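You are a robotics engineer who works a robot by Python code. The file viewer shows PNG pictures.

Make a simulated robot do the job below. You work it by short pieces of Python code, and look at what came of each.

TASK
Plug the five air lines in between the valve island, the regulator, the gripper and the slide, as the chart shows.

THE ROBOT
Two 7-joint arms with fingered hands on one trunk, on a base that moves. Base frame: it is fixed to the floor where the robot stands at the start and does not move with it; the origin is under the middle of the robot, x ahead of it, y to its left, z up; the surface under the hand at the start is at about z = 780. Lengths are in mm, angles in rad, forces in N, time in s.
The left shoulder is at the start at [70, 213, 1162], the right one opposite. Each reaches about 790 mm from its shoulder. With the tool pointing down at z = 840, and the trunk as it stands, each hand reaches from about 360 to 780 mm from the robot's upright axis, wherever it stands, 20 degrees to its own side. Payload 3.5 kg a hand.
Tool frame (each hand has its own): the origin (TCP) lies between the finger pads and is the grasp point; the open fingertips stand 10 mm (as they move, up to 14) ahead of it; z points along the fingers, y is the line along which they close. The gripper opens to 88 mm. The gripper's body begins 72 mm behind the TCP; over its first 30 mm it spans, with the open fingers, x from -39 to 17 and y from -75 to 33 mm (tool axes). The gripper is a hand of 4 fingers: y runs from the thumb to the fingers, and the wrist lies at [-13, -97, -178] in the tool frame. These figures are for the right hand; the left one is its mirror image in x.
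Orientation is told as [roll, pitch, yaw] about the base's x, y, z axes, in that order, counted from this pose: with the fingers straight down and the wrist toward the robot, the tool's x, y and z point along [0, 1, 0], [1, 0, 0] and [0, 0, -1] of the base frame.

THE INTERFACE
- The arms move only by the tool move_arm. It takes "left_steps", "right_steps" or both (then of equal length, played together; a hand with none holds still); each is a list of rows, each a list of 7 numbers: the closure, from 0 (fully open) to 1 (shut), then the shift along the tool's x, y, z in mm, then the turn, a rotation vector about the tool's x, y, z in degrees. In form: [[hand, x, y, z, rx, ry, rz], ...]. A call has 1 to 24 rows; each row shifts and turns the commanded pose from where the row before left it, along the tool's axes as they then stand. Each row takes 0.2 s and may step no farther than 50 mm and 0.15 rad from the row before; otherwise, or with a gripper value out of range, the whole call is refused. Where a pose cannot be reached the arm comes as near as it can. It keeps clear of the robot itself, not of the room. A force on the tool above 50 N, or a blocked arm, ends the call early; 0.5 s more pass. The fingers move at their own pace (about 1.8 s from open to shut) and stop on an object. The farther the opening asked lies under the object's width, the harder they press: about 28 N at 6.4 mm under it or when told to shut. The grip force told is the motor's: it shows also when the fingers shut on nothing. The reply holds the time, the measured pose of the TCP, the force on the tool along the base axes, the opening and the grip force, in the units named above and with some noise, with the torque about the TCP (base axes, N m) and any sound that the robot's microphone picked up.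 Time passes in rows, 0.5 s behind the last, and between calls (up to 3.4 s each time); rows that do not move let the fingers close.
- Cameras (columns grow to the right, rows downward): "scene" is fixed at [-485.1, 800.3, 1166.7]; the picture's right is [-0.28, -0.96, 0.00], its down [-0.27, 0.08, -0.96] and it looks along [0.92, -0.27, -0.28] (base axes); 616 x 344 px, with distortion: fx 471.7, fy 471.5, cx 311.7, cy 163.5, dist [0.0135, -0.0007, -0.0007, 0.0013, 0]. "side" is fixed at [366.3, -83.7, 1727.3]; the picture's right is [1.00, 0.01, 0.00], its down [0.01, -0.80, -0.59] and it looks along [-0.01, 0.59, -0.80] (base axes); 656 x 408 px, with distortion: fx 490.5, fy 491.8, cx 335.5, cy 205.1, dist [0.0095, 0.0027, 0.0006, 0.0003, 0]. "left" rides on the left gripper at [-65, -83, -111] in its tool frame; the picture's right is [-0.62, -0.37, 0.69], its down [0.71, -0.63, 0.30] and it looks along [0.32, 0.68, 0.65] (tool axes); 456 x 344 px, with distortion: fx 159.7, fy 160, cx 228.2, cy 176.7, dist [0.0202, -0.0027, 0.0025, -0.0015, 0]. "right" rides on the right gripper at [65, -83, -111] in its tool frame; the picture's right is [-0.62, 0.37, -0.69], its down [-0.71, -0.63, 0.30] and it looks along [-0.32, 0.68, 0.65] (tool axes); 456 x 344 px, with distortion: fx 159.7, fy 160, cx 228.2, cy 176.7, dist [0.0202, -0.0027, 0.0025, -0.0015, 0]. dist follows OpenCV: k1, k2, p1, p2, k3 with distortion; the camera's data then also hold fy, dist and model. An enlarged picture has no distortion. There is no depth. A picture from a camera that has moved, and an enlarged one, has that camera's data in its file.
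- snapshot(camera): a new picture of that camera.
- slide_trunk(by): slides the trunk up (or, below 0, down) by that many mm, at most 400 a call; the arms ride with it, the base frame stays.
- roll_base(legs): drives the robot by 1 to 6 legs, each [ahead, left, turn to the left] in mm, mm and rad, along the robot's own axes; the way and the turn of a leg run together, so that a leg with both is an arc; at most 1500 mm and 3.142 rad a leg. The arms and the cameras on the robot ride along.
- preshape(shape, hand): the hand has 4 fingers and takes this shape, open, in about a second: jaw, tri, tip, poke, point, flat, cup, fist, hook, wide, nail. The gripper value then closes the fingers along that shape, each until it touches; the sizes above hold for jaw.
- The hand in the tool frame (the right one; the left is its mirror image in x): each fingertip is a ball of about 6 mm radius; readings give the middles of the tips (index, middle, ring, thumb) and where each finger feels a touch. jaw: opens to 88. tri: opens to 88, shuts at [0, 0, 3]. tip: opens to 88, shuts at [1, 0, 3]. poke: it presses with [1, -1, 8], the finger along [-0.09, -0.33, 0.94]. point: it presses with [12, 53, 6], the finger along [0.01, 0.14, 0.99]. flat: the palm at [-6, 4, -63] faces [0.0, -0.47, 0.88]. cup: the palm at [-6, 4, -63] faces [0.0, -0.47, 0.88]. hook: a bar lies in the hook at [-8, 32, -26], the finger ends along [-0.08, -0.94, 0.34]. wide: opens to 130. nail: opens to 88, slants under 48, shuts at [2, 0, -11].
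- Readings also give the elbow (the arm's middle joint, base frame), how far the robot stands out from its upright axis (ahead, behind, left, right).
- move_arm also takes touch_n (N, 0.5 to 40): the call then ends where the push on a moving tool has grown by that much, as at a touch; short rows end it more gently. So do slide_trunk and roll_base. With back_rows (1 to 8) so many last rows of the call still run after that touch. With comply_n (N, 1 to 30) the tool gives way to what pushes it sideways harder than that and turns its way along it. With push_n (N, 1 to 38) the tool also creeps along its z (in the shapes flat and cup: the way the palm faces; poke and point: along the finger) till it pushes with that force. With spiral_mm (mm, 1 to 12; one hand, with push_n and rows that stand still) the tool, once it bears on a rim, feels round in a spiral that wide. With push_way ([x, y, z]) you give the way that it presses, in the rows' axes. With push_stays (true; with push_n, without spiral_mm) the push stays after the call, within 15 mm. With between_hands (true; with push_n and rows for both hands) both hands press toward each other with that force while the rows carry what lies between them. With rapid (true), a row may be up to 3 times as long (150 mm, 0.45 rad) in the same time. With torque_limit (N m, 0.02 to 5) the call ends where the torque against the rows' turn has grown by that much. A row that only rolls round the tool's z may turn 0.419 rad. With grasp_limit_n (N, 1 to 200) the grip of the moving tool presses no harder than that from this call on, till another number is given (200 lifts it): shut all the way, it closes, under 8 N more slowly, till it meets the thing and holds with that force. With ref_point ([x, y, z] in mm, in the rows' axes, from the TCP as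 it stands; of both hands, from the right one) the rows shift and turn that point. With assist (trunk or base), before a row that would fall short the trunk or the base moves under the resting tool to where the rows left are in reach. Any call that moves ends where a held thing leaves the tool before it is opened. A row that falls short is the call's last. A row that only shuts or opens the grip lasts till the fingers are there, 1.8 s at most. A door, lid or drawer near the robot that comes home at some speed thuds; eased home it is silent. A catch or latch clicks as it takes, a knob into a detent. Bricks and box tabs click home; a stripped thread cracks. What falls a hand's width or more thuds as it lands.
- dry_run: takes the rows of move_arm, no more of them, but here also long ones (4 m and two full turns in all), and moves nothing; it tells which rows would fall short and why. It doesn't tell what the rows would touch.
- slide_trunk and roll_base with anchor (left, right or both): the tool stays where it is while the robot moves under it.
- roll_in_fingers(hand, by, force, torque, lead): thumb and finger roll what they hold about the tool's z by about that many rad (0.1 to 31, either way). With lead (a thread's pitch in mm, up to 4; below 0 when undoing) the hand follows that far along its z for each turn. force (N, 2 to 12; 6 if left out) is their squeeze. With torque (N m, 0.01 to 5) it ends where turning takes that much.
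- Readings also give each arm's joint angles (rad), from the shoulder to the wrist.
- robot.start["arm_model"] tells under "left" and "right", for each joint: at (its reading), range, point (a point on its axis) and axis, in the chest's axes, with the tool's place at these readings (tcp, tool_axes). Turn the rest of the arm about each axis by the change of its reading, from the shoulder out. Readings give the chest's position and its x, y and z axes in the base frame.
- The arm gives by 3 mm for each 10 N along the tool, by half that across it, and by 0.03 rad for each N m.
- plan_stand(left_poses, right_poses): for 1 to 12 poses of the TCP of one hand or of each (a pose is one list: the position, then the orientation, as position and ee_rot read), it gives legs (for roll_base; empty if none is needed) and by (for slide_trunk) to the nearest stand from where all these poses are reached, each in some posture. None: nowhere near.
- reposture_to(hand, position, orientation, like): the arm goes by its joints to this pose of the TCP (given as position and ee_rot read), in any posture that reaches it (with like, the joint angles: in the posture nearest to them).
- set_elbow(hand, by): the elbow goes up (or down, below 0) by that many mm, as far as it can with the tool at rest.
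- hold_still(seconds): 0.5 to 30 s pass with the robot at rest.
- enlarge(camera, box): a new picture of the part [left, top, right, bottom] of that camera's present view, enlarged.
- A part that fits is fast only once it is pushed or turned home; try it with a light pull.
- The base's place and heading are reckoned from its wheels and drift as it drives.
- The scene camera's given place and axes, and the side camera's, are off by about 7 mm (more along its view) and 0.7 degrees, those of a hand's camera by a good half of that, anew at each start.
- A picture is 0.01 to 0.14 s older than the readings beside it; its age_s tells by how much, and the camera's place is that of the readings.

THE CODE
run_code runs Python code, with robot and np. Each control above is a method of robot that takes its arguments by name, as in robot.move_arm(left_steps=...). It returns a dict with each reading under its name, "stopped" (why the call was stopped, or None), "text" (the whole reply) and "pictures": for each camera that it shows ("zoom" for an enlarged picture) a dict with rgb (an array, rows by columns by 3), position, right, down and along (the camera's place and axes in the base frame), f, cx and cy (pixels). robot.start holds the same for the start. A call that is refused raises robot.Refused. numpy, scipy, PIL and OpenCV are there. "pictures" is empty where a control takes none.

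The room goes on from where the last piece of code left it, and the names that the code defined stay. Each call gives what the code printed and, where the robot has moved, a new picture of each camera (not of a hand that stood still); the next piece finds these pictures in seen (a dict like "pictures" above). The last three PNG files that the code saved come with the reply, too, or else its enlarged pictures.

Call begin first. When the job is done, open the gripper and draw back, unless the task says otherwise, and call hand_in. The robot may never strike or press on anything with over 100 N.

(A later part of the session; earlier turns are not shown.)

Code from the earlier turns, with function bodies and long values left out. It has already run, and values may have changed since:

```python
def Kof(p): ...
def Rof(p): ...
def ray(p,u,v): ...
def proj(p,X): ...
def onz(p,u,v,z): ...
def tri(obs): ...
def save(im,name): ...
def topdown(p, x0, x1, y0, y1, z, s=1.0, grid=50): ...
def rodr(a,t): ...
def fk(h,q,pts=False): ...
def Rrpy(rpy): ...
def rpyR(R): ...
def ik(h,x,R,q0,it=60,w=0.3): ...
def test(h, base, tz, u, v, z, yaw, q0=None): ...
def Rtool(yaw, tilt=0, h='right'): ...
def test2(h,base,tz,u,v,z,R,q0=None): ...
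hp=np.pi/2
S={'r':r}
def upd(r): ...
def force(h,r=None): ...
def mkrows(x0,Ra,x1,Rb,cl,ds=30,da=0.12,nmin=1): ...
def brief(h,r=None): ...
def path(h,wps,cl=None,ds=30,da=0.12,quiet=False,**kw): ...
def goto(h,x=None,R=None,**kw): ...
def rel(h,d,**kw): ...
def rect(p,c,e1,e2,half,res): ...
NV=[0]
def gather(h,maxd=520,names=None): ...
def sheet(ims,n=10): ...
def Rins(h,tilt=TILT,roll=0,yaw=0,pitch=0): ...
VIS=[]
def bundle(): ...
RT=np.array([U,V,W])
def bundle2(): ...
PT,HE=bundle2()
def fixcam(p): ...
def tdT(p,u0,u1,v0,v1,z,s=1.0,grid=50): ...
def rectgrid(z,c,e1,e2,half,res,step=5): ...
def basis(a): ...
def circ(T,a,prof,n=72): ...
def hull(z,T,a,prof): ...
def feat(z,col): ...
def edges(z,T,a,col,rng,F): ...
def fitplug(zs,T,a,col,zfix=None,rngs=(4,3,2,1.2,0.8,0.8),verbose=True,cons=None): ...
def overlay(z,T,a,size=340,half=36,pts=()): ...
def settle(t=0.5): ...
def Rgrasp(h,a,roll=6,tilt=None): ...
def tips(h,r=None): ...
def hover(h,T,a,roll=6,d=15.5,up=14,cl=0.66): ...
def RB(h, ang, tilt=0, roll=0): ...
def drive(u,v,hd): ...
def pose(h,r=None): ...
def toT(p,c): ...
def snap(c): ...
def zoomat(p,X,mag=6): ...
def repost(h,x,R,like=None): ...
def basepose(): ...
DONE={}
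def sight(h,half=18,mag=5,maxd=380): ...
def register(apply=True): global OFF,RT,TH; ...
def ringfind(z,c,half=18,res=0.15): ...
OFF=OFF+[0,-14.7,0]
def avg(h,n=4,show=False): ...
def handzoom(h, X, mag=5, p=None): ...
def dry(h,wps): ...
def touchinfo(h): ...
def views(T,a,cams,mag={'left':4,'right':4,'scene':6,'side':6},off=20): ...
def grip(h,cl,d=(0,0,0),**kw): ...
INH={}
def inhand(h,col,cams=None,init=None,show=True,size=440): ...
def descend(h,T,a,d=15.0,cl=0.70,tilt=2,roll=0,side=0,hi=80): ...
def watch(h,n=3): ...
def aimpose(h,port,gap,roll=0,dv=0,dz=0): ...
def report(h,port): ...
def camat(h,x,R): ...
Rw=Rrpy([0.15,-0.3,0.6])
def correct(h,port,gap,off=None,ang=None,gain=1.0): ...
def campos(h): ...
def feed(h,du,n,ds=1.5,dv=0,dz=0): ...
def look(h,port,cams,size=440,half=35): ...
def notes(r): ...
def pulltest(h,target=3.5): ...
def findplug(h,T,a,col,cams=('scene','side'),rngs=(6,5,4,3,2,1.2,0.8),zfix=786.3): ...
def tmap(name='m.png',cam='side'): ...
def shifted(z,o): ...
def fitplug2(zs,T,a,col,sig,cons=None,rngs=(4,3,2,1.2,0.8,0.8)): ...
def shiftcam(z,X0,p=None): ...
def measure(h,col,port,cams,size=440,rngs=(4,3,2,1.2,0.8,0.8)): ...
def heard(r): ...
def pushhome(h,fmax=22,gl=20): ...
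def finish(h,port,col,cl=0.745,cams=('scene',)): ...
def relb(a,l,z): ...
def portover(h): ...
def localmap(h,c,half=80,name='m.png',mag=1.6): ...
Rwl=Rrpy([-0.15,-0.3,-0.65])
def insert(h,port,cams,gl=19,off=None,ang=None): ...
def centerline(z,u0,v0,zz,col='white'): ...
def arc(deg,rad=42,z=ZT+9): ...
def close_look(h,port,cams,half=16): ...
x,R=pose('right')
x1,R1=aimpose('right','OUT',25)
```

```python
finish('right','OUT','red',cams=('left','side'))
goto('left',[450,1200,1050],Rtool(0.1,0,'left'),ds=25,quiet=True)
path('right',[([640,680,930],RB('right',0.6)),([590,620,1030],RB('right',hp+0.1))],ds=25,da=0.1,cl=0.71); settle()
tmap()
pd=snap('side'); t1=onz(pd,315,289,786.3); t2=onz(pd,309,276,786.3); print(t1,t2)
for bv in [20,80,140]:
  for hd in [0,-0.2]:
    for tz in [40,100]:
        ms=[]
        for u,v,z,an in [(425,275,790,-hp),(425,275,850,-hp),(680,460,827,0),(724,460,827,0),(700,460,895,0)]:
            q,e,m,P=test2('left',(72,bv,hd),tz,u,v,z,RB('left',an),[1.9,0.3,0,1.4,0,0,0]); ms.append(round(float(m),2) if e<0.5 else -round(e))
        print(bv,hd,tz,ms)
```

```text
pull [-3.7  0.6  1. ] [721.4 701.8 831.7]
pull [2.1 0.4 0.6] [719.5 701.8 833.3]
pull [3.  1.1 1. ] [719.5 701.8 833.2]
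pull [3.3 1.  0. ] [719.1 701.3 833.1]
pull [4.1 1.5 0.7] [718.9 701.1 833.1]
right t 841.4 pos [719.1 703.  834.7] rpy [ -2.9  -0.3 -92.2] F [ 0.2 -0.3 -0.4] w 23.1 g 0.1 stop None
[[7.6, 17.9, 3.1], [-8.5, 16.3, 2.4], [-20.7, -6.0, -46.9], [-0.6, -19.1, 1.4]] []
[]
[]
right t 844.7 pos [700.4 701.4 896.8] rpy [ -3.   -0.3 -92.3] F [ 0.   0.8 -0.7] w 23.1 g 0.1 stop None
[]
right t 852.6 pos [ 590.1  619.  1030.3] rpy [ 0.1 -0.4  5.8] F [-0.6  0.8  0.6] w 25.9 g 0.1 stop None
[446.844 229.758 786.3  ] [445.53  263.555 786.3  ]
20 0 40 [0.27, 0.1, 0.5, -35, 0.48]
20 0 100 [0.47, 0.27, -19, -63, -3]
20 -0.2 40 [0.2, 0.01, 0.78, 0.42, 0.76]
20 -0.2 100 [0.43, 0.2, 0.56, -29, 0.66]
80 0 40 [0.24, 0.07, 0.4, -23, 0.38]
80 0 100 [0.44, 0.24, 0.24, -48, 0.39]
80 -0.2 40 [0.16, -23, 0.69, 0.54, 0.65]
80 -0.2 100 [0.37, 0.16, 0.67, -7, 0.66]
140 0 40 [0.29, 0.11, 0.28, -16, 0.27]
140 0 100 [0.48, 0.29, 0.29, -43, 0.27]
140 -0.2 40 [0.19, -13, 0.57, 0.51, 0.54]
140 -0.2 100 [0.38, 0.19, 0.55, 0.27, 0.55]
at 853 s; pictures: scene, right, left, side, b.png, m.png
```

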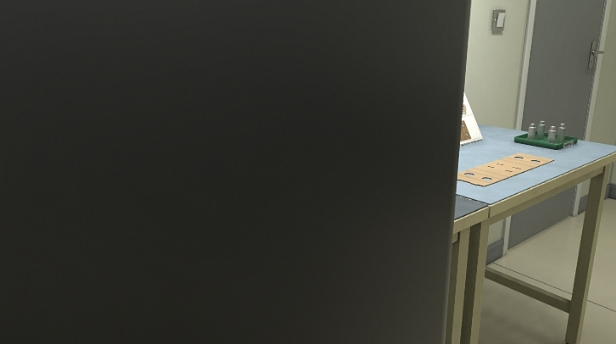

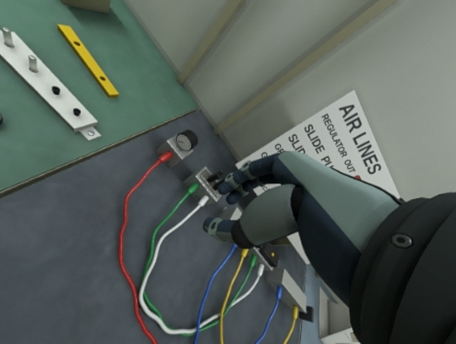

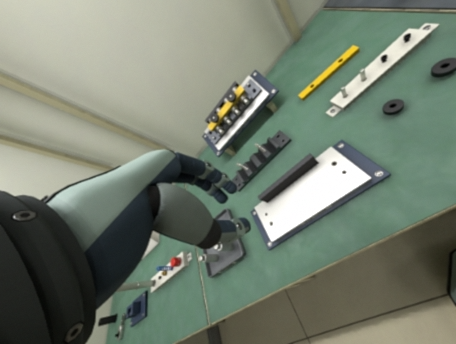

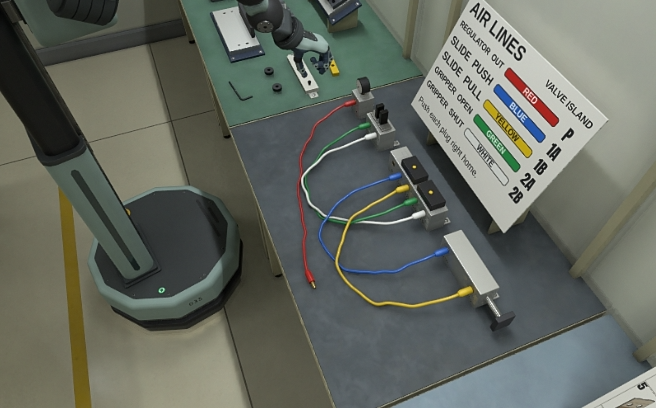

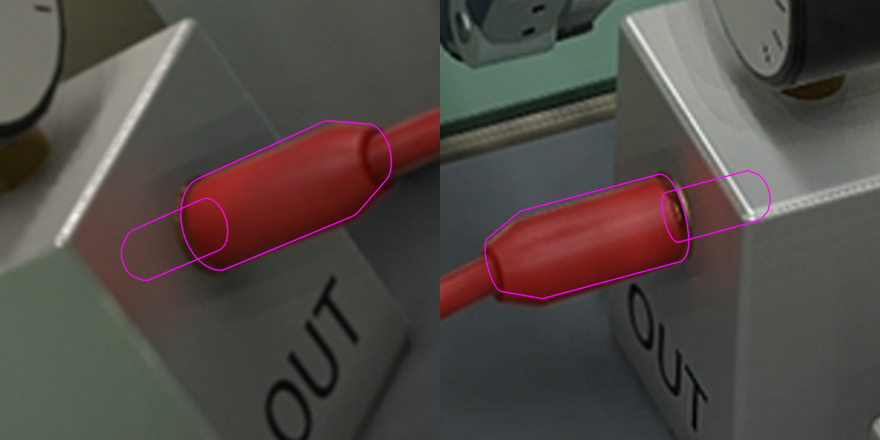

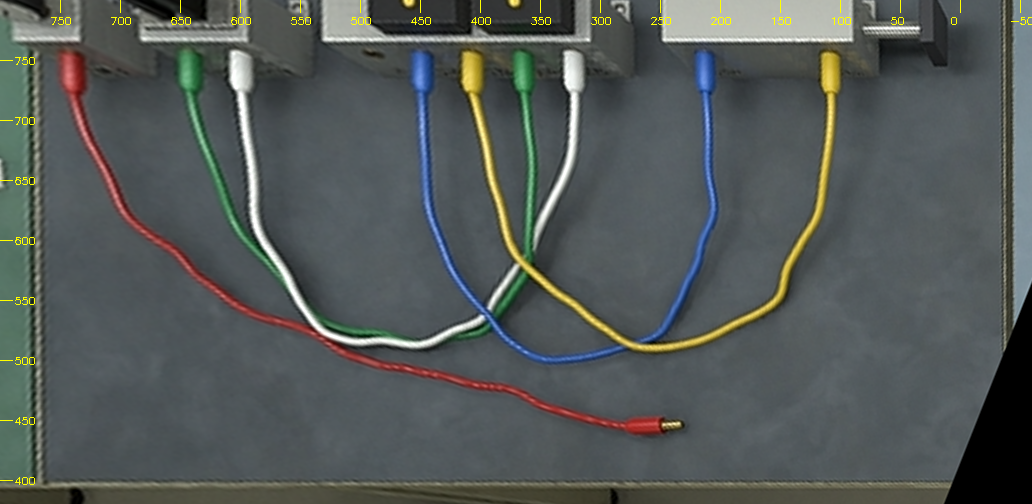

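```python
b=basepose(); Rb=rodr([0,0,1],b[2]); print(b)
goto('right',relb(450,-330,1080),Rtool(b[2],0,'right'),ds=25,da=0.1)
goto('left',relb(450,330,1080),Rtool(b[2],0,'left'),ds=25,da=0.1)
r=upd(robot.roll_base(legs=[[0,0,float(-b[2])],[-25,-450,0]])); print(basepose(),r['stopped'])
b=basepose(); d=rodr([0,0,1],-b[2])@np.array([70-b[0],115-b[1],0])
r=upd(robot.roll_base(legs=[[float(d[0]),float(d[1]),0],[0,0,float(-0.2-b[2])]])); print(basepose(),r['stopped']); brief('left'); brief('right')
goto('left',[590,470,940],Rrpy([0,-0.3,-0.1]),ds=25,da=0.1,cl=0.7); settle()
p=portover('left')
```

```text
[ 81.083 877.532   0.206]
right t 854.2 pos [ 591.   648.5 1080.6] rpy [ 0.2  0.5 12. ] F [-0.3 -0.5  0.6] w 25.9 g 0.1 stop None
left t 856.1 pos [ 453.9 1289.7 1080.1] rpy [-0.2  0.5 11.9] F [-0.7 -0.5  0.7] w 26.5 g 0.1 stop None
[ 56.826 435.705   0.006] None
[ 73.31  130.038  -0.199] None
left t 863.3 pos [ 575.5  358.4 1079.8] rpy [  0.3   0.1 -11.4] F [-0.2 -0.2 -0.6] w 26.5 g 0.1 stop None
right t 863.3 pos [ 446.7 -285.5 1080.6] rpy [  0.1   0.5 -11.5] F [ 0.1  0.7 -0.1] w 25.9 g 0.1 stop None
left t 865.4 pos [588.6 470.2 940.2] rpy [ -0.1 -17.4  -5.7] F [-0.2 -0.4  0.4] w 26.5 g 0.0 stop None
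at 866 s; pictures: scene, right, left, side, a.png
```

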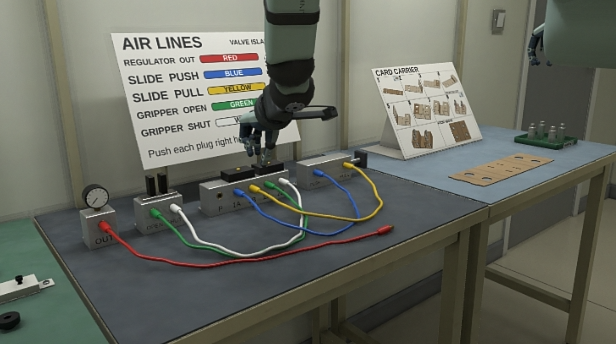

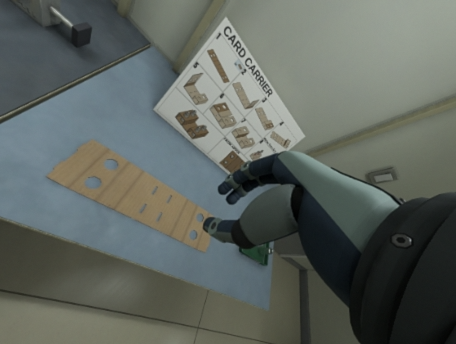

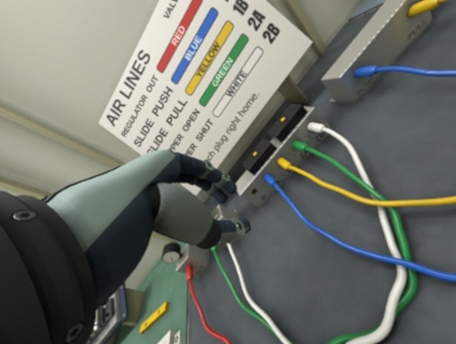

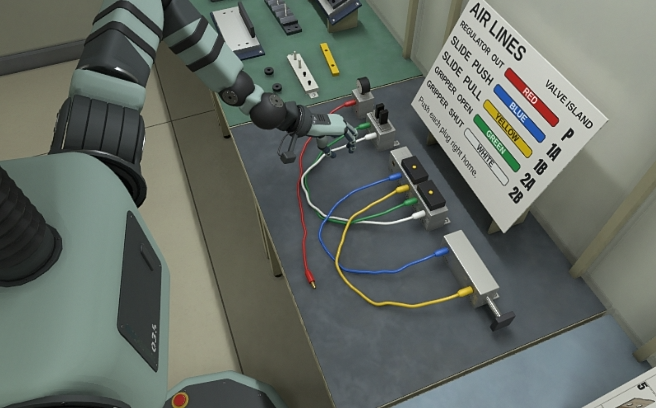

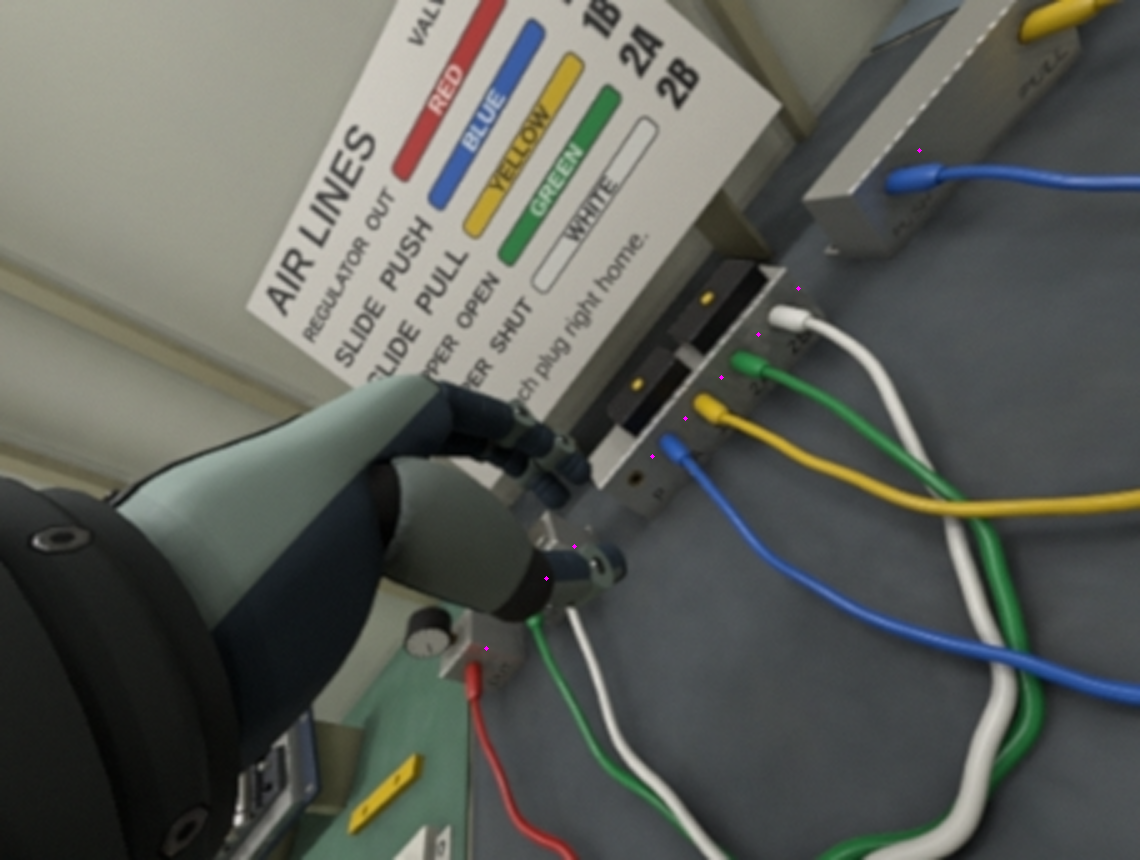

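```python
OFF=OFF+[0,-24,0]; REG=[]
for k in list(PT):
    pass
PT_all=dict(PT)
def sightplugs(h,ks):
    p=snap(h); out=[]
    for k in ks:
        T0=PT[k]+[16,0,0]; z=zoomat(p,PT[k]+[-15,0,0],5)
        T,a=fitplug([z],T0,[1,0,0],DONE[k],zfix=823.4,rngs=(6,5,4,3,2,1.2,0.8),verbose=False,cons=lambda TT,aa:[aa[1]*3]*100)
        Xm=T-a*32; d=Xm-z['position']; PT[k+'m']=PT[k]+[-16,0,0]; DONE[k+'m']=DONE[k]
        REG.append(dict(k=k+'m',view=NV[0],pos=z['position'],d=d/np.linalg.norm(d))); out.append((k,(Xm-PT[k+'m']).round(1).tolist())); VIS.append(overlay(z,T,a,220,36))
    print(out)
VIS=[]
sight('left'); sightplugs('left',['1A','1B','2A','PUSH']); register()
goto('left',[630,380,900],Rrpy([0,-0.3,0.1])); sight('left'); sightplugs('left',['1B','2A','PUSH','PULL'])
goto('left',[640,560,890],Rrpy([0,-0.3,-0.1])); sight('left'); sightplugs('left',['1A','1B','2A'])
goto('left',[630,510,890],Rrpy([0,-0.25,0.5])); sight('left'); sightplugs('left',['1A','1B','2A'])
register(); print(basepose()); save(sheet(VIS,6),'a.png')
```

```text
left [('P', 0.96, [-0.1, -2.5])]
[('1A', [-2.8, -0.5, 0.0]), ('1B', [-2.8, -0.1, 0.0]), ('2A', [-2.3, -1.1, -0.4]), ('PUSH', [-2.2, -1.3, -0.7])]
reg mrad,du,dv,dz [1.74 2.72 0.38 0.04] sd [3.47 0.62 0.77 0.41] cost 6.7 5
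left t 868.1 pos [629.9 380.1 898. ] rpy [  0.1 -17.1   5.5] F [-0.  -0.1 -0.4] w 26.5 g 0.1 stop None
left [('P', 0.97, [-0.2, 0.0])]
[('1B', [-0.4, 0.7, 0.3]), ('2A', [1.4, -0.4, -0.6]), ('PUSH', [1.3, -0.9, -0.5]), ('PULL', [0.0, 0.0, -0.1])]
left t 870.6 pos [641.6 560.8 890.5] rpy [ -0.1 -17.1  -5.6] F [-0.5  0.2 -0.2] w 26.5 g 0.1 stop None
left [('P', 0.97, [0.3, -0.1])]
[('1A', [-0.0, 0.2, -0.0]), ('1B', [-0.5, 0.3, 0.1]), ('2A', [0.5, -1.0, -0.5])]
left t 872.9 pos [627.8 509.1 891.2] rpy [  0.1 -14.5  28.4] F [ 0.5 -0.9  0.5] w 26.5 g 0.0 stop None
left [('P', 0.97, [0.7, -1.0])]
[('1A', [-0.9, 0.7, -0.1]), ('1B', [-1.9, 0.9, 0.3]), ('2A', [-0.2, -0.1, -0.1])]
reg mrad,du,dv,dz [-1.38  0.27 -0.28 -0.07] sd [1.85 0.32 0.34 0.28] cost 36.0 18
[ 76.37  105.909  -0.199]
at 873 s; pictures: scene, left, side, a.png
```

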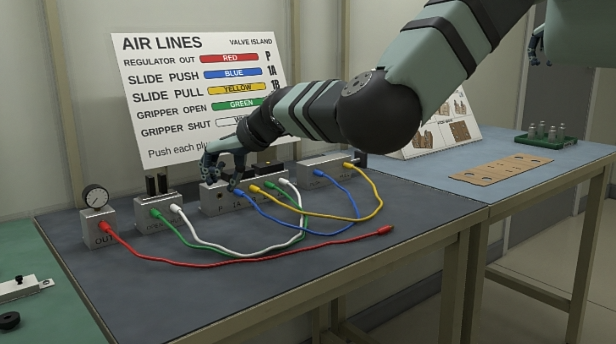

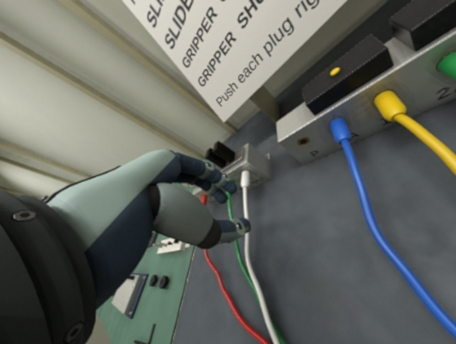

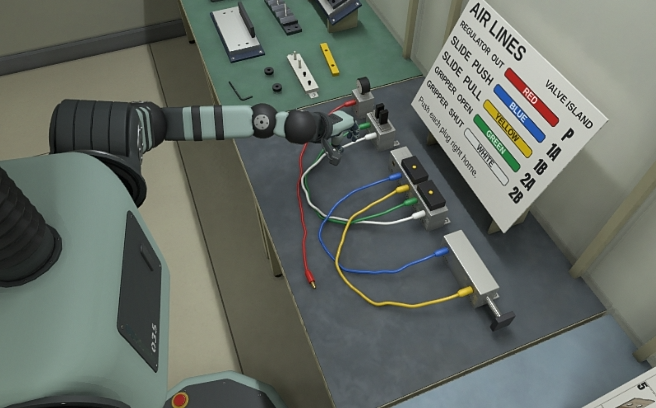

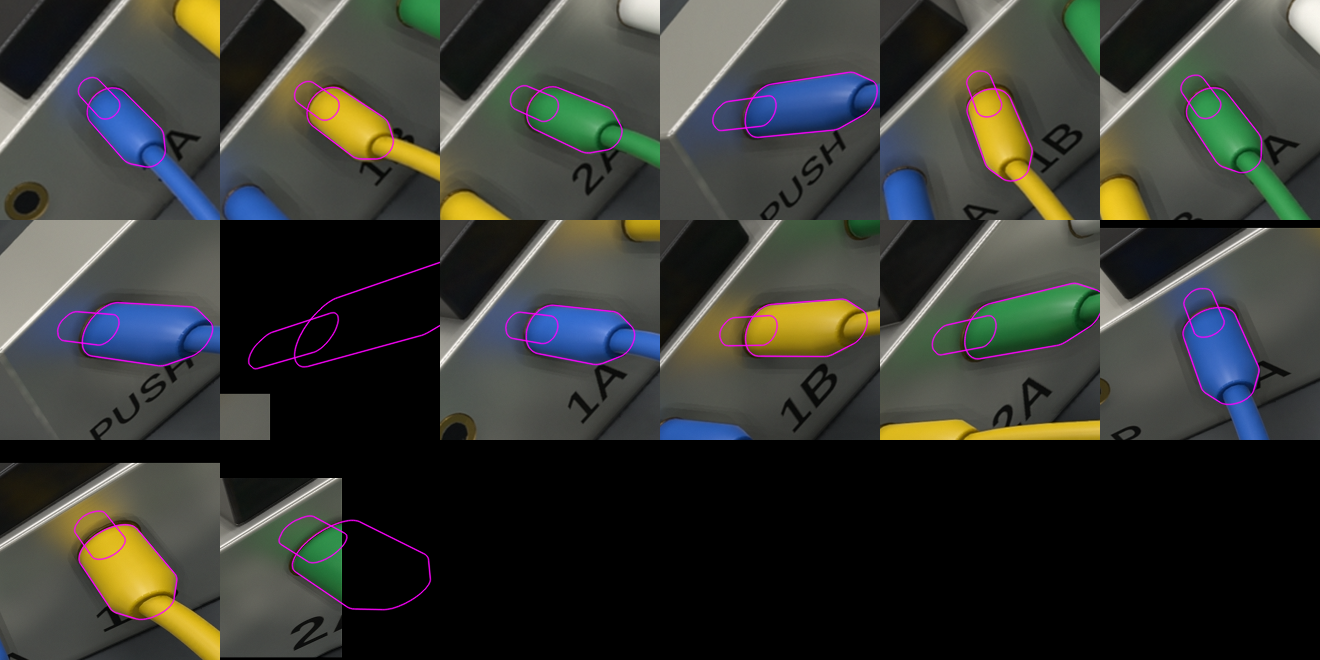

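```python
for k in [k for k in PT if k.endswith('m')]: PT.pop(k); DONE.pop(k)
print(S['r']['left_joint angles'],S['r']['trunk travel left (down, up)'])
dry('left',[([560,400,900],RB('left',-hp)),([470,320,860],RB('left',-hp)),([446,261,830],RB('left',-hp)),([446,261,789],RB('left',-hp)),([450,270,830],RB('left',-hp)),([530,370,880],RB('left',-0.7)),([620,455,875],RB('left',0)),([680,460,828],RB('left',0.08)),([725,460,828],RB('left',0.08))])
```

```text
[2.918, 2.258, 0.079, 1.77, 0.183, 0.953, -1.864] [-830.0, 10.0]
left hand would fall short: row 6, 7, 8, 9, 10, 11 (row 6: joint 1, 7 at its end (1 is at the shoulder); short by 15.0 mm and 0.105 rad; the last pose is in reach with the trunk moved by -150.0 mm; with assist the robot looks for a place from which the rows are in reach)
at 873 s; pictures: scene, side
```

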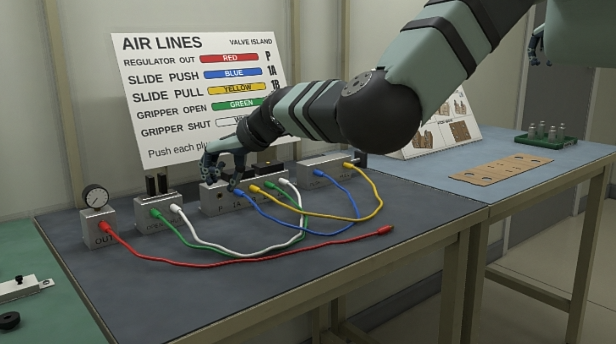

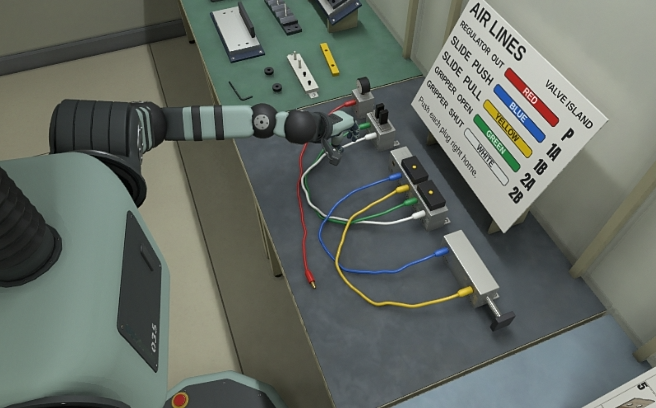

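```python
goto('left',[590,450,1000],RB('left',-hp),ds=20,da=0.08); print(S['r']['left_joint angles'],RT@S['r']['left_elbow']+OFF)
r=upd(robot.set_elbow(hand='left',by=350)); brief('left'); notes(r); print(S['r']['left_joint angles'],RT@S['r']['left_elbow']+OFF)
```

```text
left t 875.2 pos [ 590.7  449.1 1000. ] rpy [-0.3 -0.1  0. ] F [-0.1  0.3 -0.3] w 26.5 g 0.1 stop None
[2.943, 1.798, 0.293, 1.974, 1.127, 0.466, -1.21] [ 254.452  578.98  1206.945]
left t 878.1 pos [592.  450.8 998.4] rpy [-0.2  0.   0.1] F [-0.5  0.7 -0.2] w 26.5 g 0.1 stop None
['left hand out of reach, approached as far as the arm can: row 1']
[2.236, 1.623, 0.82, 1.995, 0.925, 0.391, -1.126] [ 259.349  584.276 1252.545]
at 878 s; pictures: scene, left, side
```

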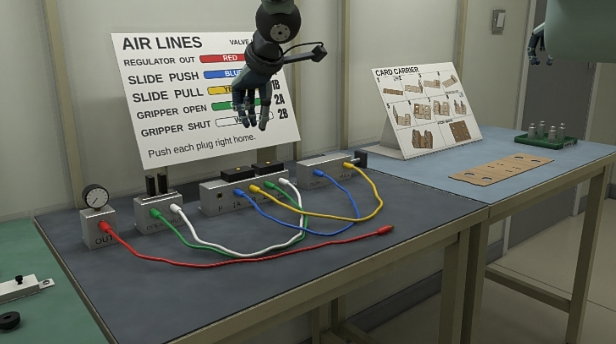

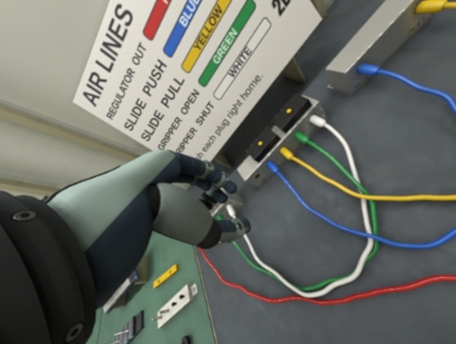

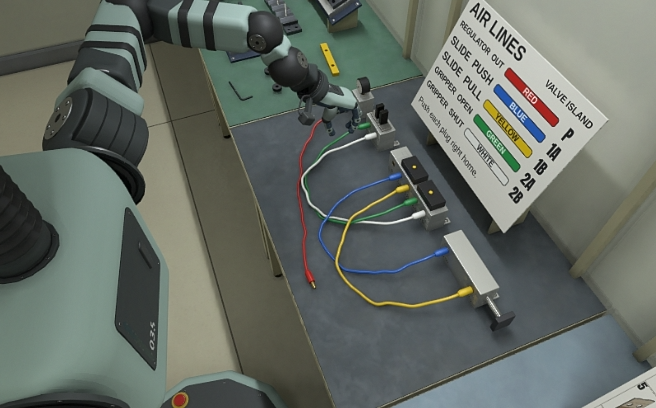

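```python
b=basepose(); tz=S['r']['chest position'][2]-1161
q,e,m,P=test2('left',b,tz,560,360,970,RB('left',-hp),[2.1,0.3,0,1.9,0,0.3,-0.3]); print(q,e,m,P[3],tz)
repost('left',[560,360,970],RB('left',-hp),q); print(S['r']['left_joint angles'])
wp=[([470,320,860],RB('left',-hp)),([446,261,830],RB('left',-hp)),([446,261,789],RB('left',-hp)),([450,270,830],RB('left',-hp)),([530,370,880],RB('left',-0.7)),([620,455,875],RB('left',0)),([680,460,828],RB('left',0.08)),([725,460,828],RB('left',0.08))]
dry('left',wp)
```

```text
[ 2.317  0.302 -0.406  2.224 -0.308  0.558 -0.339] 1.5053726151851556e-13 0.2890099884558661 [289.782 308.419 170.96 ] 104.79999999999995
left t 881.1 pos [560.  359.9 970.3] rpy [0.2 0.1 0. ] F [-0.3  0.1  0.6] w 26.5 g 0.0 stop None
[2.33, 0.304, -0.405, 2.241, -0.3, 0.567, -0.347]
left hand would fall short: row 10 (row 10: the arm is stretched; short by 7.0 mm and 0.0 rad; the last pose is in reach with the trunk moved by -150.0 mm; with assist the robot looks for a place from which the rows are in reach)
at 881 s; pictures: scene, left, side
```

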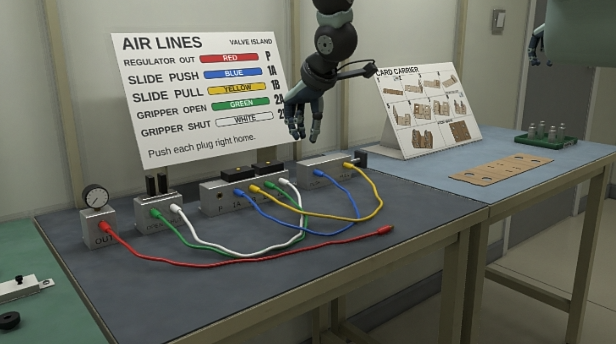

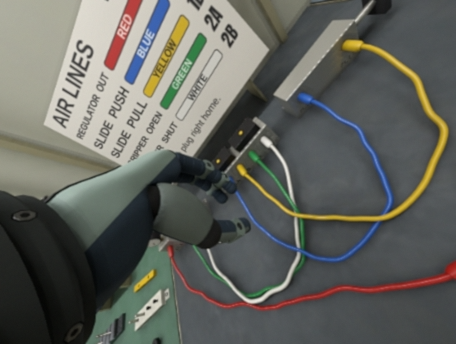

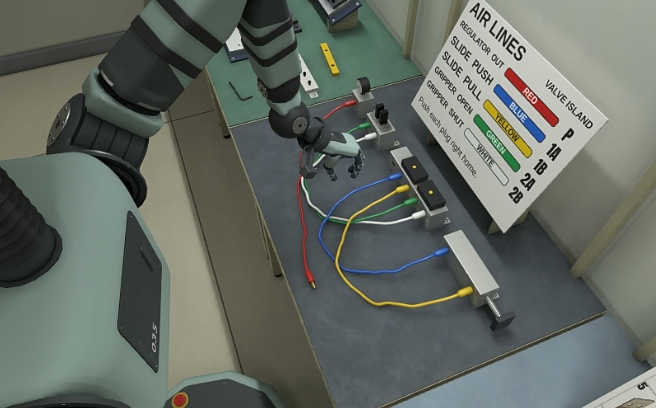

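```python
r=upd(robot.slide_trunk(by=-50)); brief('left')
wp[0]=([480,320,850],RB('left',-hp)); dry('left',wp)
goto('left',[470,310,845],RB('left',-hp),ds=20); settle()
T,a=findplug('left',[446,230,786.3],[0,-1,0],'red',rngs=(6,5,4,3,2,1.2,0.8))
```

```text
left t 882.3 pos [560.2 358.9 919.7] rpy [0.2 0.1 0. ] F [-0.4 -0.4 -0.2] w 26.5 g 0.0 stop None
every row is in reach
left t 884.4 pos [469.9 310.9 844.4] rpy [-0.1 -0.3  0. ] F [-0.6 -0.5  0. ] w 26.5 g 0.2 stop None
tip [446.85 231.99 786.27] yaw -87.6 pitch -0.1 n [149] med 0.1
tip [447.14 231.59 785.79] yaw -87.9 pitch 0.3 n [112, 132] med 0.1
at 885 s; pictures: scene, right, left, side, a.png
```

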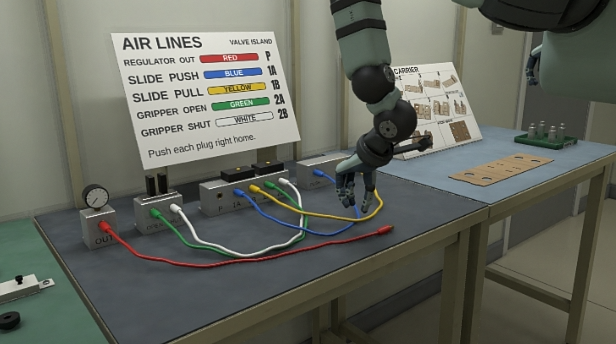

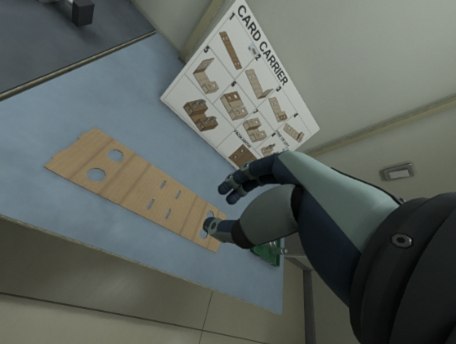

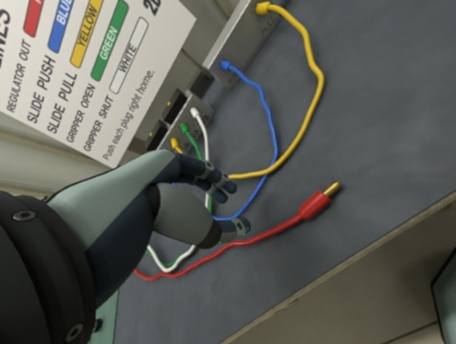

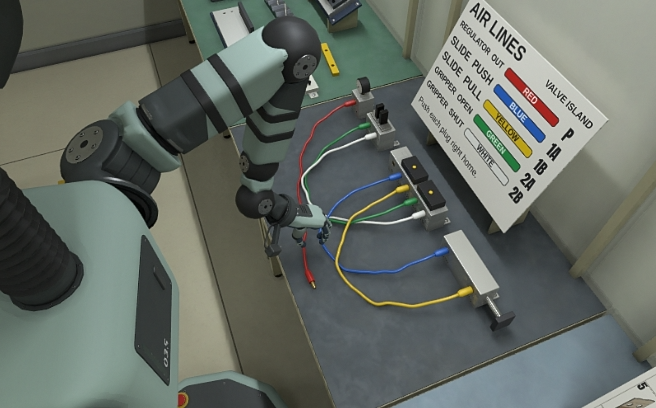

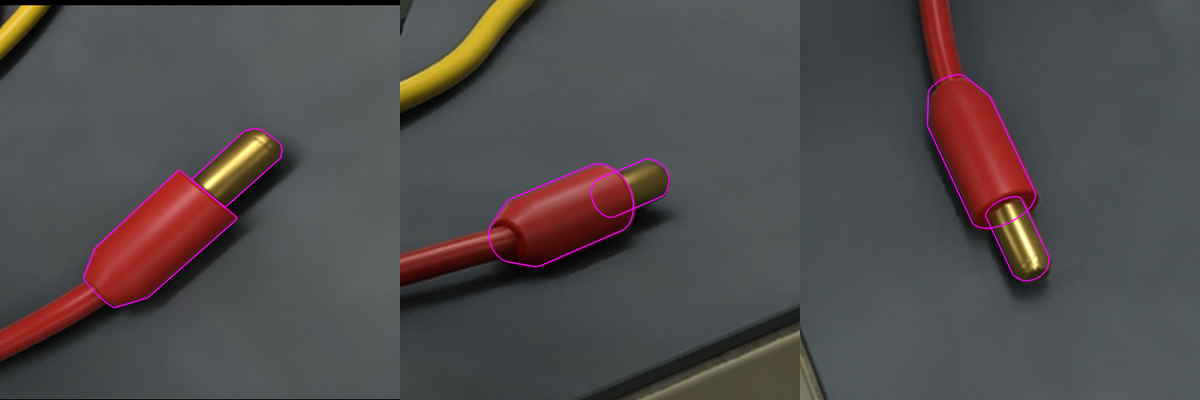

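```python
T=T+[0.15,-0.2,0]
descend('left',T,a,d=15,cl=0.70,hi=40); print(touchinfo('left'))
grip('left',1.0,grasp_limit_n=10)
rel('left',[2,3,12],ds=4,quiet=True); watch('left',1)
INH.pop('left',None); inhand('left','red',['left','scene','side'])
```

```text
left t 892.9 pos [445.9 262.8 790.5] rpy [-1.8  0.1  2.2] F [-0.7 -0.3 -0.4] w 26.2 g 0.1 stop stopped in row 14 (left hand): the force on the tool changed by as much as was asked; the commanded pose now lies on the row's line, as far along as the tool got
aim [445.7 262.9 791. ]
[[465.  255.8 787.2]
 [464.3 271.2 786.9]
 [439.6 284.7 836.9]
 [425.7 262.2 789. ]]
[]
left t 894.6 pos [445.8 262.6 790.5] rpy [-1.8  0.1  2.2] F [ 0.  -0.7 -0.1] w 9.9 g 9.7 stop None
    ['left_touch: [[-6.8, 5.3, 3.4], [8.6, 7.5, 1.9], -, [-1.2, -7.1, 0.9]]']
[[-8.4, 8.4, 2.2], [6.8, 10.7, 3.5], [21.4, -6.2, -50.9], [0.1, -11.2, 2.2]] ['left_touch: [[-6.8, 5.3, 3.4], [8.6, 7.5, 1.9], -, [-1.2, -7.1, 0.9]]']
9.2 10.0 [[-8.4, 8.4, 2.2], [9.1, 11.2, 2.8], [-0.5, -12.4, 2.2]] ['left_touch: [[-6.9, 5.6, 2.7], [7.9, 6.7, 3.2], -, [-1.0, -8.3, 2.0]]'] [0.5 0.3 0.2]
tip [443.73 234.7  798.4 ] yaw -96.5 pitch 0.8 n [98, 63, 106] med 0.19
in tool [-29.37  -4.87   4.55] [-0.988 -0.151  0.017] yc -1.3
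at 896 s; pictures: scene, left, side, a.png
```

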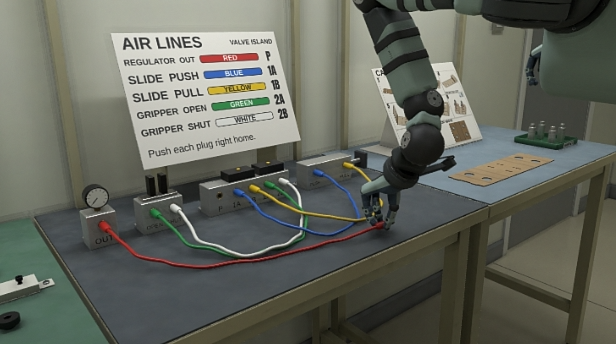

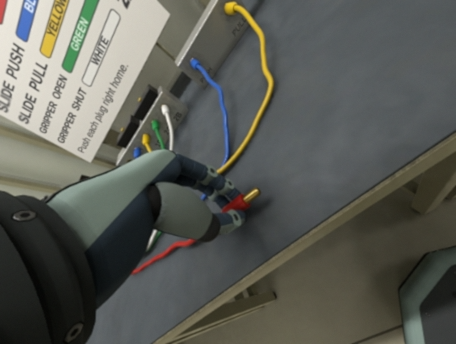

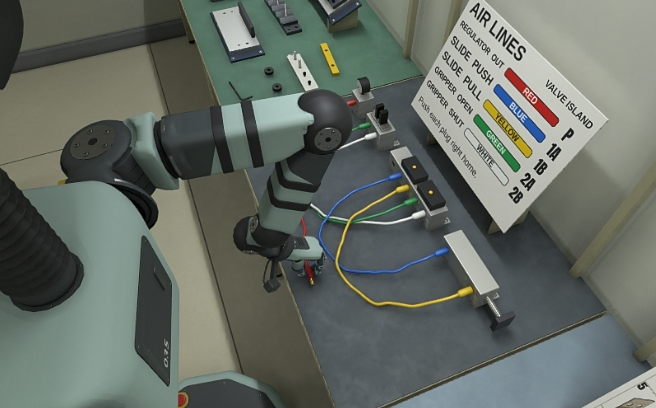

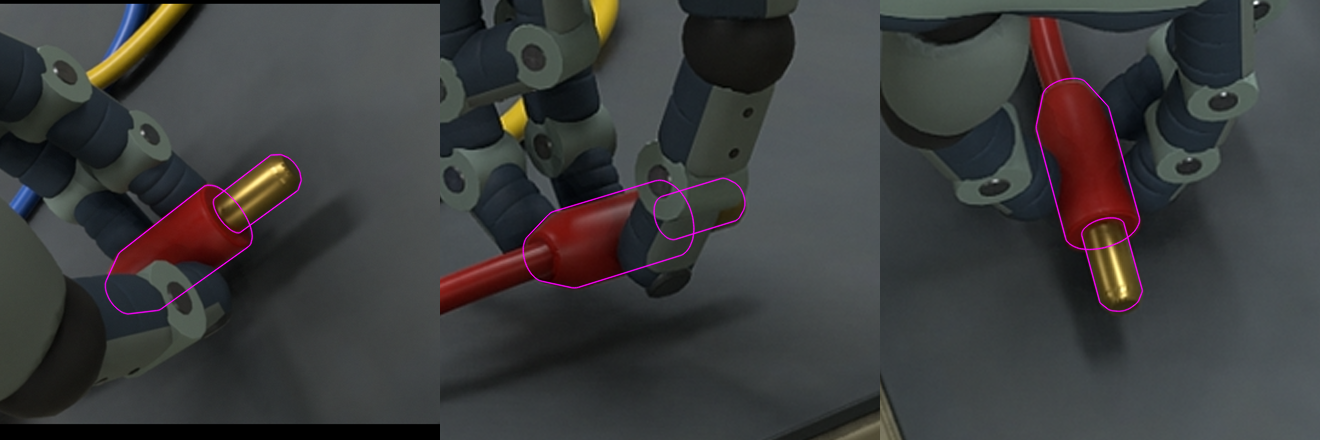

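```python
x,R=pose('left'); x1,R1=aimpose('left','P',25)
path('left',[(x+[10,15,35],R),([520,340,880],RB('left',-0.8)),([600,430,885],R1),(x1+[-15,0,40],R1),(x1,R1)],ds=12,da=0.06)
dry('right',[([520,-100,960],Rw),([610,90,900],Rw)])
path('right',[([520,-100,960],Rw),([610,90,900],Rw)],ds=20,da=0.08); settle()
zz=measure('left','red','P',['left','right','scene']); watch('left',1)
```

```text
left t 906.6 pos [682.8 461.6 826. ] rpy [-0.7  0.3 98.7] F [ 0.5 -0.1 -0.6] w 8.7 g 10.0 stop None
    ['left_touch: [[-7.0, 4.0, 3.6], [8.3, 7.2, 2.4], -, [-0.8, -8.3, 2.4]]']
every row is in reach
right t 911.7 pos [610.4  91.1 898.7] rpy [  8.5 -17.1  34.4] F [-0.4 -0.  -0.1] w 25.9 g 0.2 stop None
    ['left_touch: [[-6.6, 4.3, 2.1], [7.3, 7.1, 3.4], -, [-0.9, -8.0, 2.8]]']
ring right P [ 0.    0.77 -1.44] 0.94
no ring scene
n [99, 112, 45] offs [[1.47, -2.1], [-0.81, 0.05], [0.02, 0.76]]
in tool [-31.83  -4.28   7.9 ] [-0.99  -0.133  0.038] yc -1.3
tip-port [-22.57   3.    -4.42] yaw 1.0 pitch -1.5
8.7 10.0 [[-7.8, 8.4, 3.0], [9.1, 11.2, 2.8], [-0.5, -12.4, 2.2]] ['left_touch: [[-7.6, 4.4, 2.4], [7.8, 6.6, 2.6], -, [-0.6, -8.5, 3.0]]'] [-0.5 -0.1  0.4]
at 913 s; pictures: scene, right, left, side, a.png
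```

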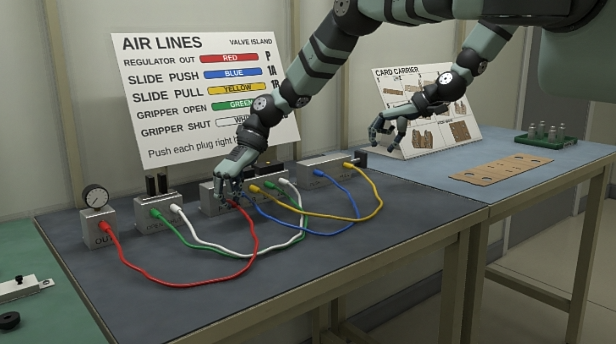

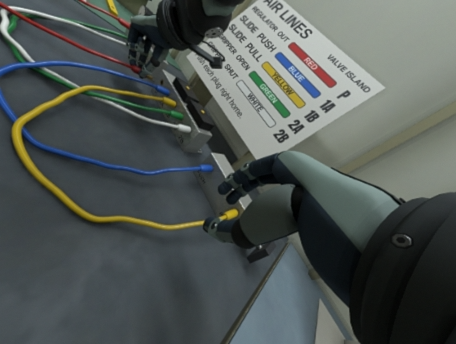

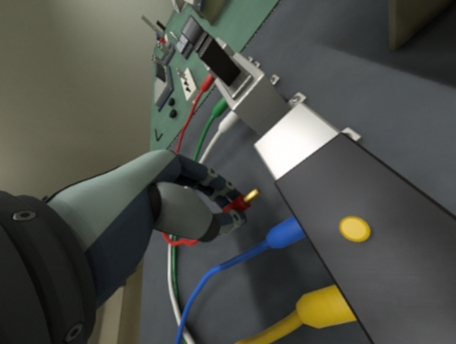

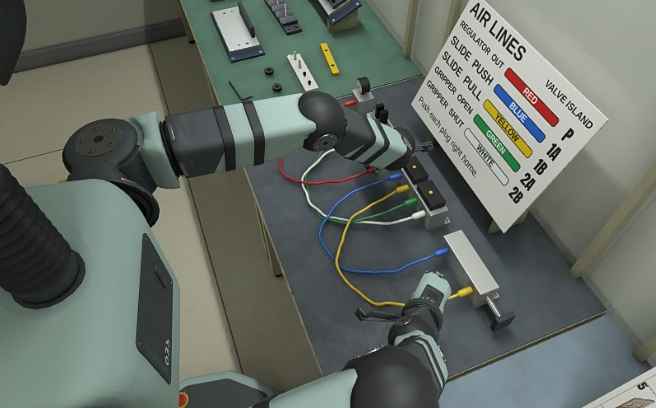

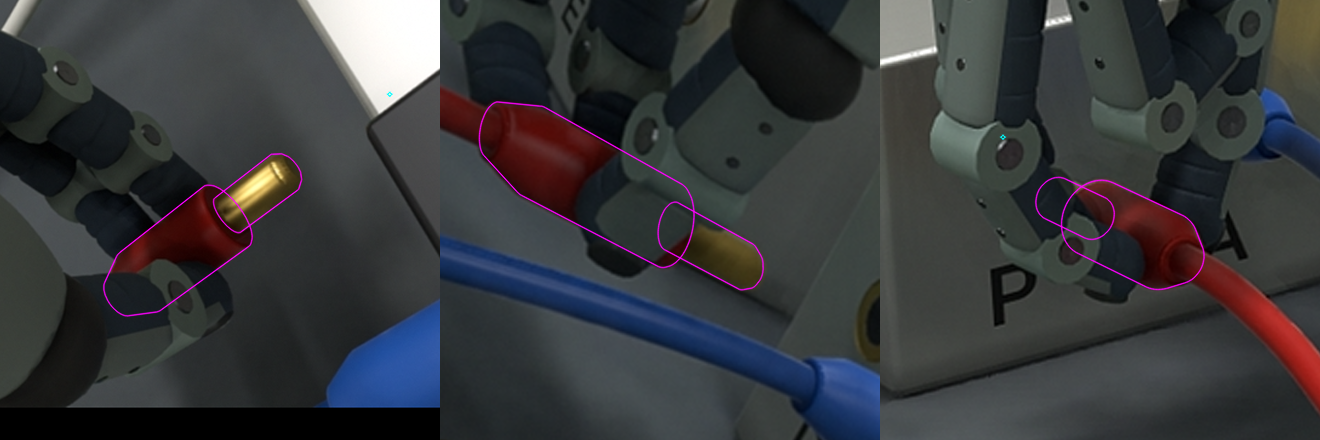

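```python
correct('left','P',15,off=np.array([-22.8,2.6,-4.0])); settle()
zz=measure('left','red','P',['left','right','scene'],rngs=(3,2,1.2,0.8,0.8)); watch('left',1)
```

```text
left t 914.1 pos [689.4 458.7 829.3] rpy [-2.2  0.5 97.9] F [ 0.4 -0.3 -0.7] w 8.7 g 10.1 stop None
    ['left_touch: [[-7.0, 4.0, 3.3], [8.0, 7.4, 3.0], -, [-1.2, -7.1, 3.2]]']
ring right P [ 0.    0.49 -1.29] 0.94
no ring scene
n [98, 109, 45] offs [[2.12, -1.1], [-0.76, 0.02], [-0.41, 0.56]]
in tool [-32.63  -3.35   6.72] [-0.99  -0.138  0.034] yc -1.3
tip-port [-15.18  -0.23   0.46] yaw -0.0 pitch 0.3
8.7 9.6 [[-7.8, 8.4, 3.0], [9.1, 11.2, 2.8], [-0.5, -12.4, 2.2]] ['left_touch: [[-6.8, 4.2, 2.8], [8.4, 6.7, 3.3], -, [-0.7, -7.1, 2.4]]'] [-0.4  0.3 -1. ]
at 915 s; pictures: scene, left, side, a.png
```

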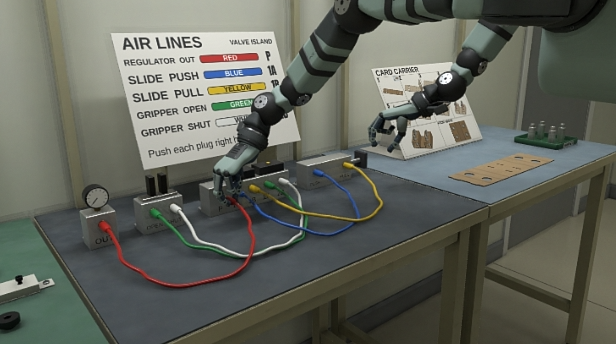

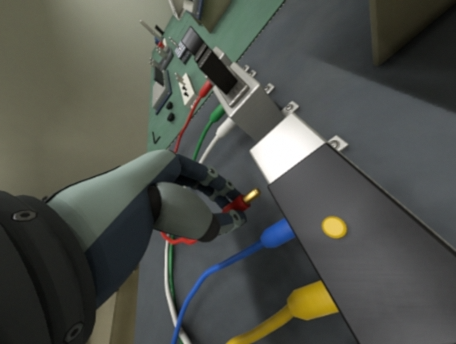

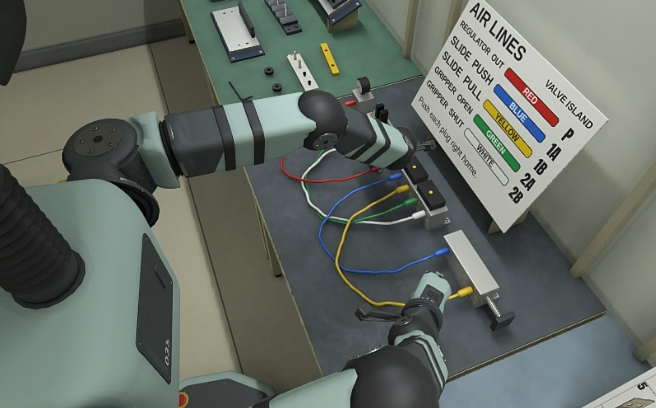

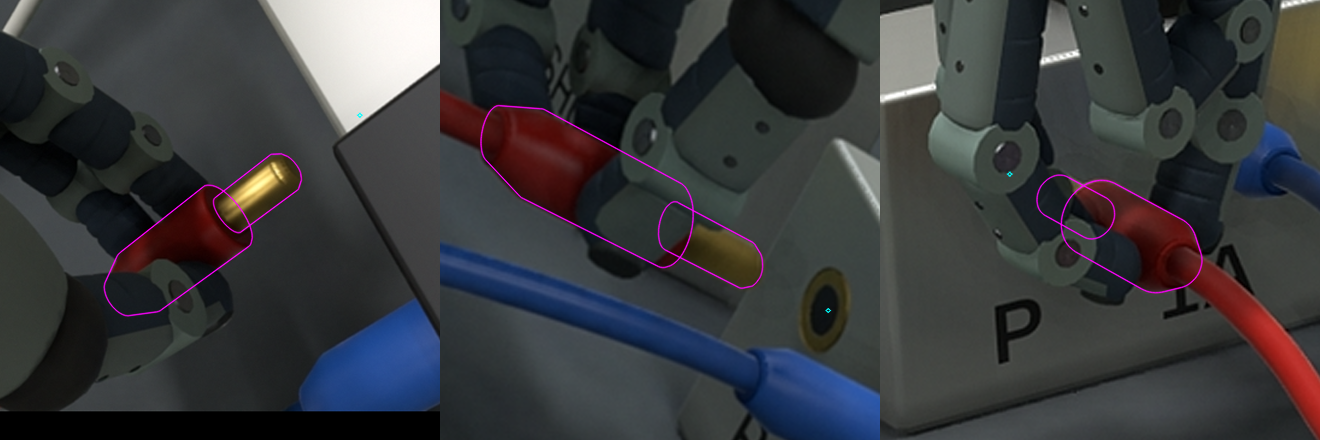

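```python
insert('left','P',['left','right','scene'],off=[-15.2,-0.2,0.5],ang=(0,0))
```

```text
left t 915.9 pos [698.4 459.4 828.7] rpy [-2.1  0.4 97.9] F [-0.8 -0.1 -0.4] w 8.7 g 10.4 stop None
    ['left_touch: [[-7.4, 3.5, 3.3], [8.1, 6.3, 3.1], -, [-0.2, -8.3, 3.5]]']
left t 919.0 pos [709.7 460.6 828.2] rpy [-2.   0.4 98. ] F [-1.   0.8 -1. ] w 8.6 g 9.8 stop stopped in row 10 (left hand): the force on the tool changed by as much as was asked; the commanded pose now lies on the row's line, as far along as the tool got
    ['left_touch: [[-6.7, 4.9, 3.0], [8.4, 6.4, 3.4], -, [0.2, -8.1, 2.8]]']
moved [12.12 -0.2  -0.9 ] []
8.2 9.7 [[-7.8, 8.4, 3.0], [6.7, 9.3, 3.1], [-0.5, -12.4, 2.2]] ['left_touch: [[-6.6, 4.4, 3.1], [7.6, 6.2, 2.7], -, [-0.9, -8.0, 3.4]]'] [-2.1  0.7  0.2]
left t 921.5 pos [713.2 461.4 828.1] rpy [-2.   0.4 98.2] F [-4.3  2.2 -1.2] w 5.1 g 19.1 stop None
    ['left_touch: [[-11.8, 2.0, 3.0], [8.3, 5.7, 3.4], -, [-1.2, -9.7, 3.0]]']
[[-12.0, 5.0, 3.5], [7.3, 8.7, 2.8], [21.7, -3.6, -54.6], [-0.5, -12.4, 2.2]] ['left_touch: [[-11.8, 2.0, 3.0], [8.3, 5.7, 3.4], -, [-1.2, -9.7, 3.0]]']
0 [-2.7  0.3  0.7] [6.9 0.1 2. ] 6.5 []
1 [-4.1 -0.  -0.5] [7.5 0.4 2. ] 6.5 []
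2 [-8.3  1.2  0. ] [ 7.2  2.2 -0.4] 5.0 []
3 [-7.8  0.1  1.5] [8.4 0.5 0.2] 5.9 []
4 [-9.5 -0.6 -0.8] [8.9 2.4 1.4] 5.9 []
5 [-11.1  -0.4   1.7] [10.9  1.6  0.4] 6.0 []
6 [-11.8  -0.1   1.1] [11.5  1.8  0.7] 6.0 []
7 [-12.3  -0.2   0.4] [10.9  0.8 -0.5] 6.2 []
8 [-13.9  -0.9   0.9] [11.6  1.  -0.4] 6.2 []
9 [-10.1   0.2  -0.1] [15.3  1.7  0.8] 6.2 ['heard: snap']
['heard: snap']
at 933 s; pictures: scene, left, side, b.png, a.png
```

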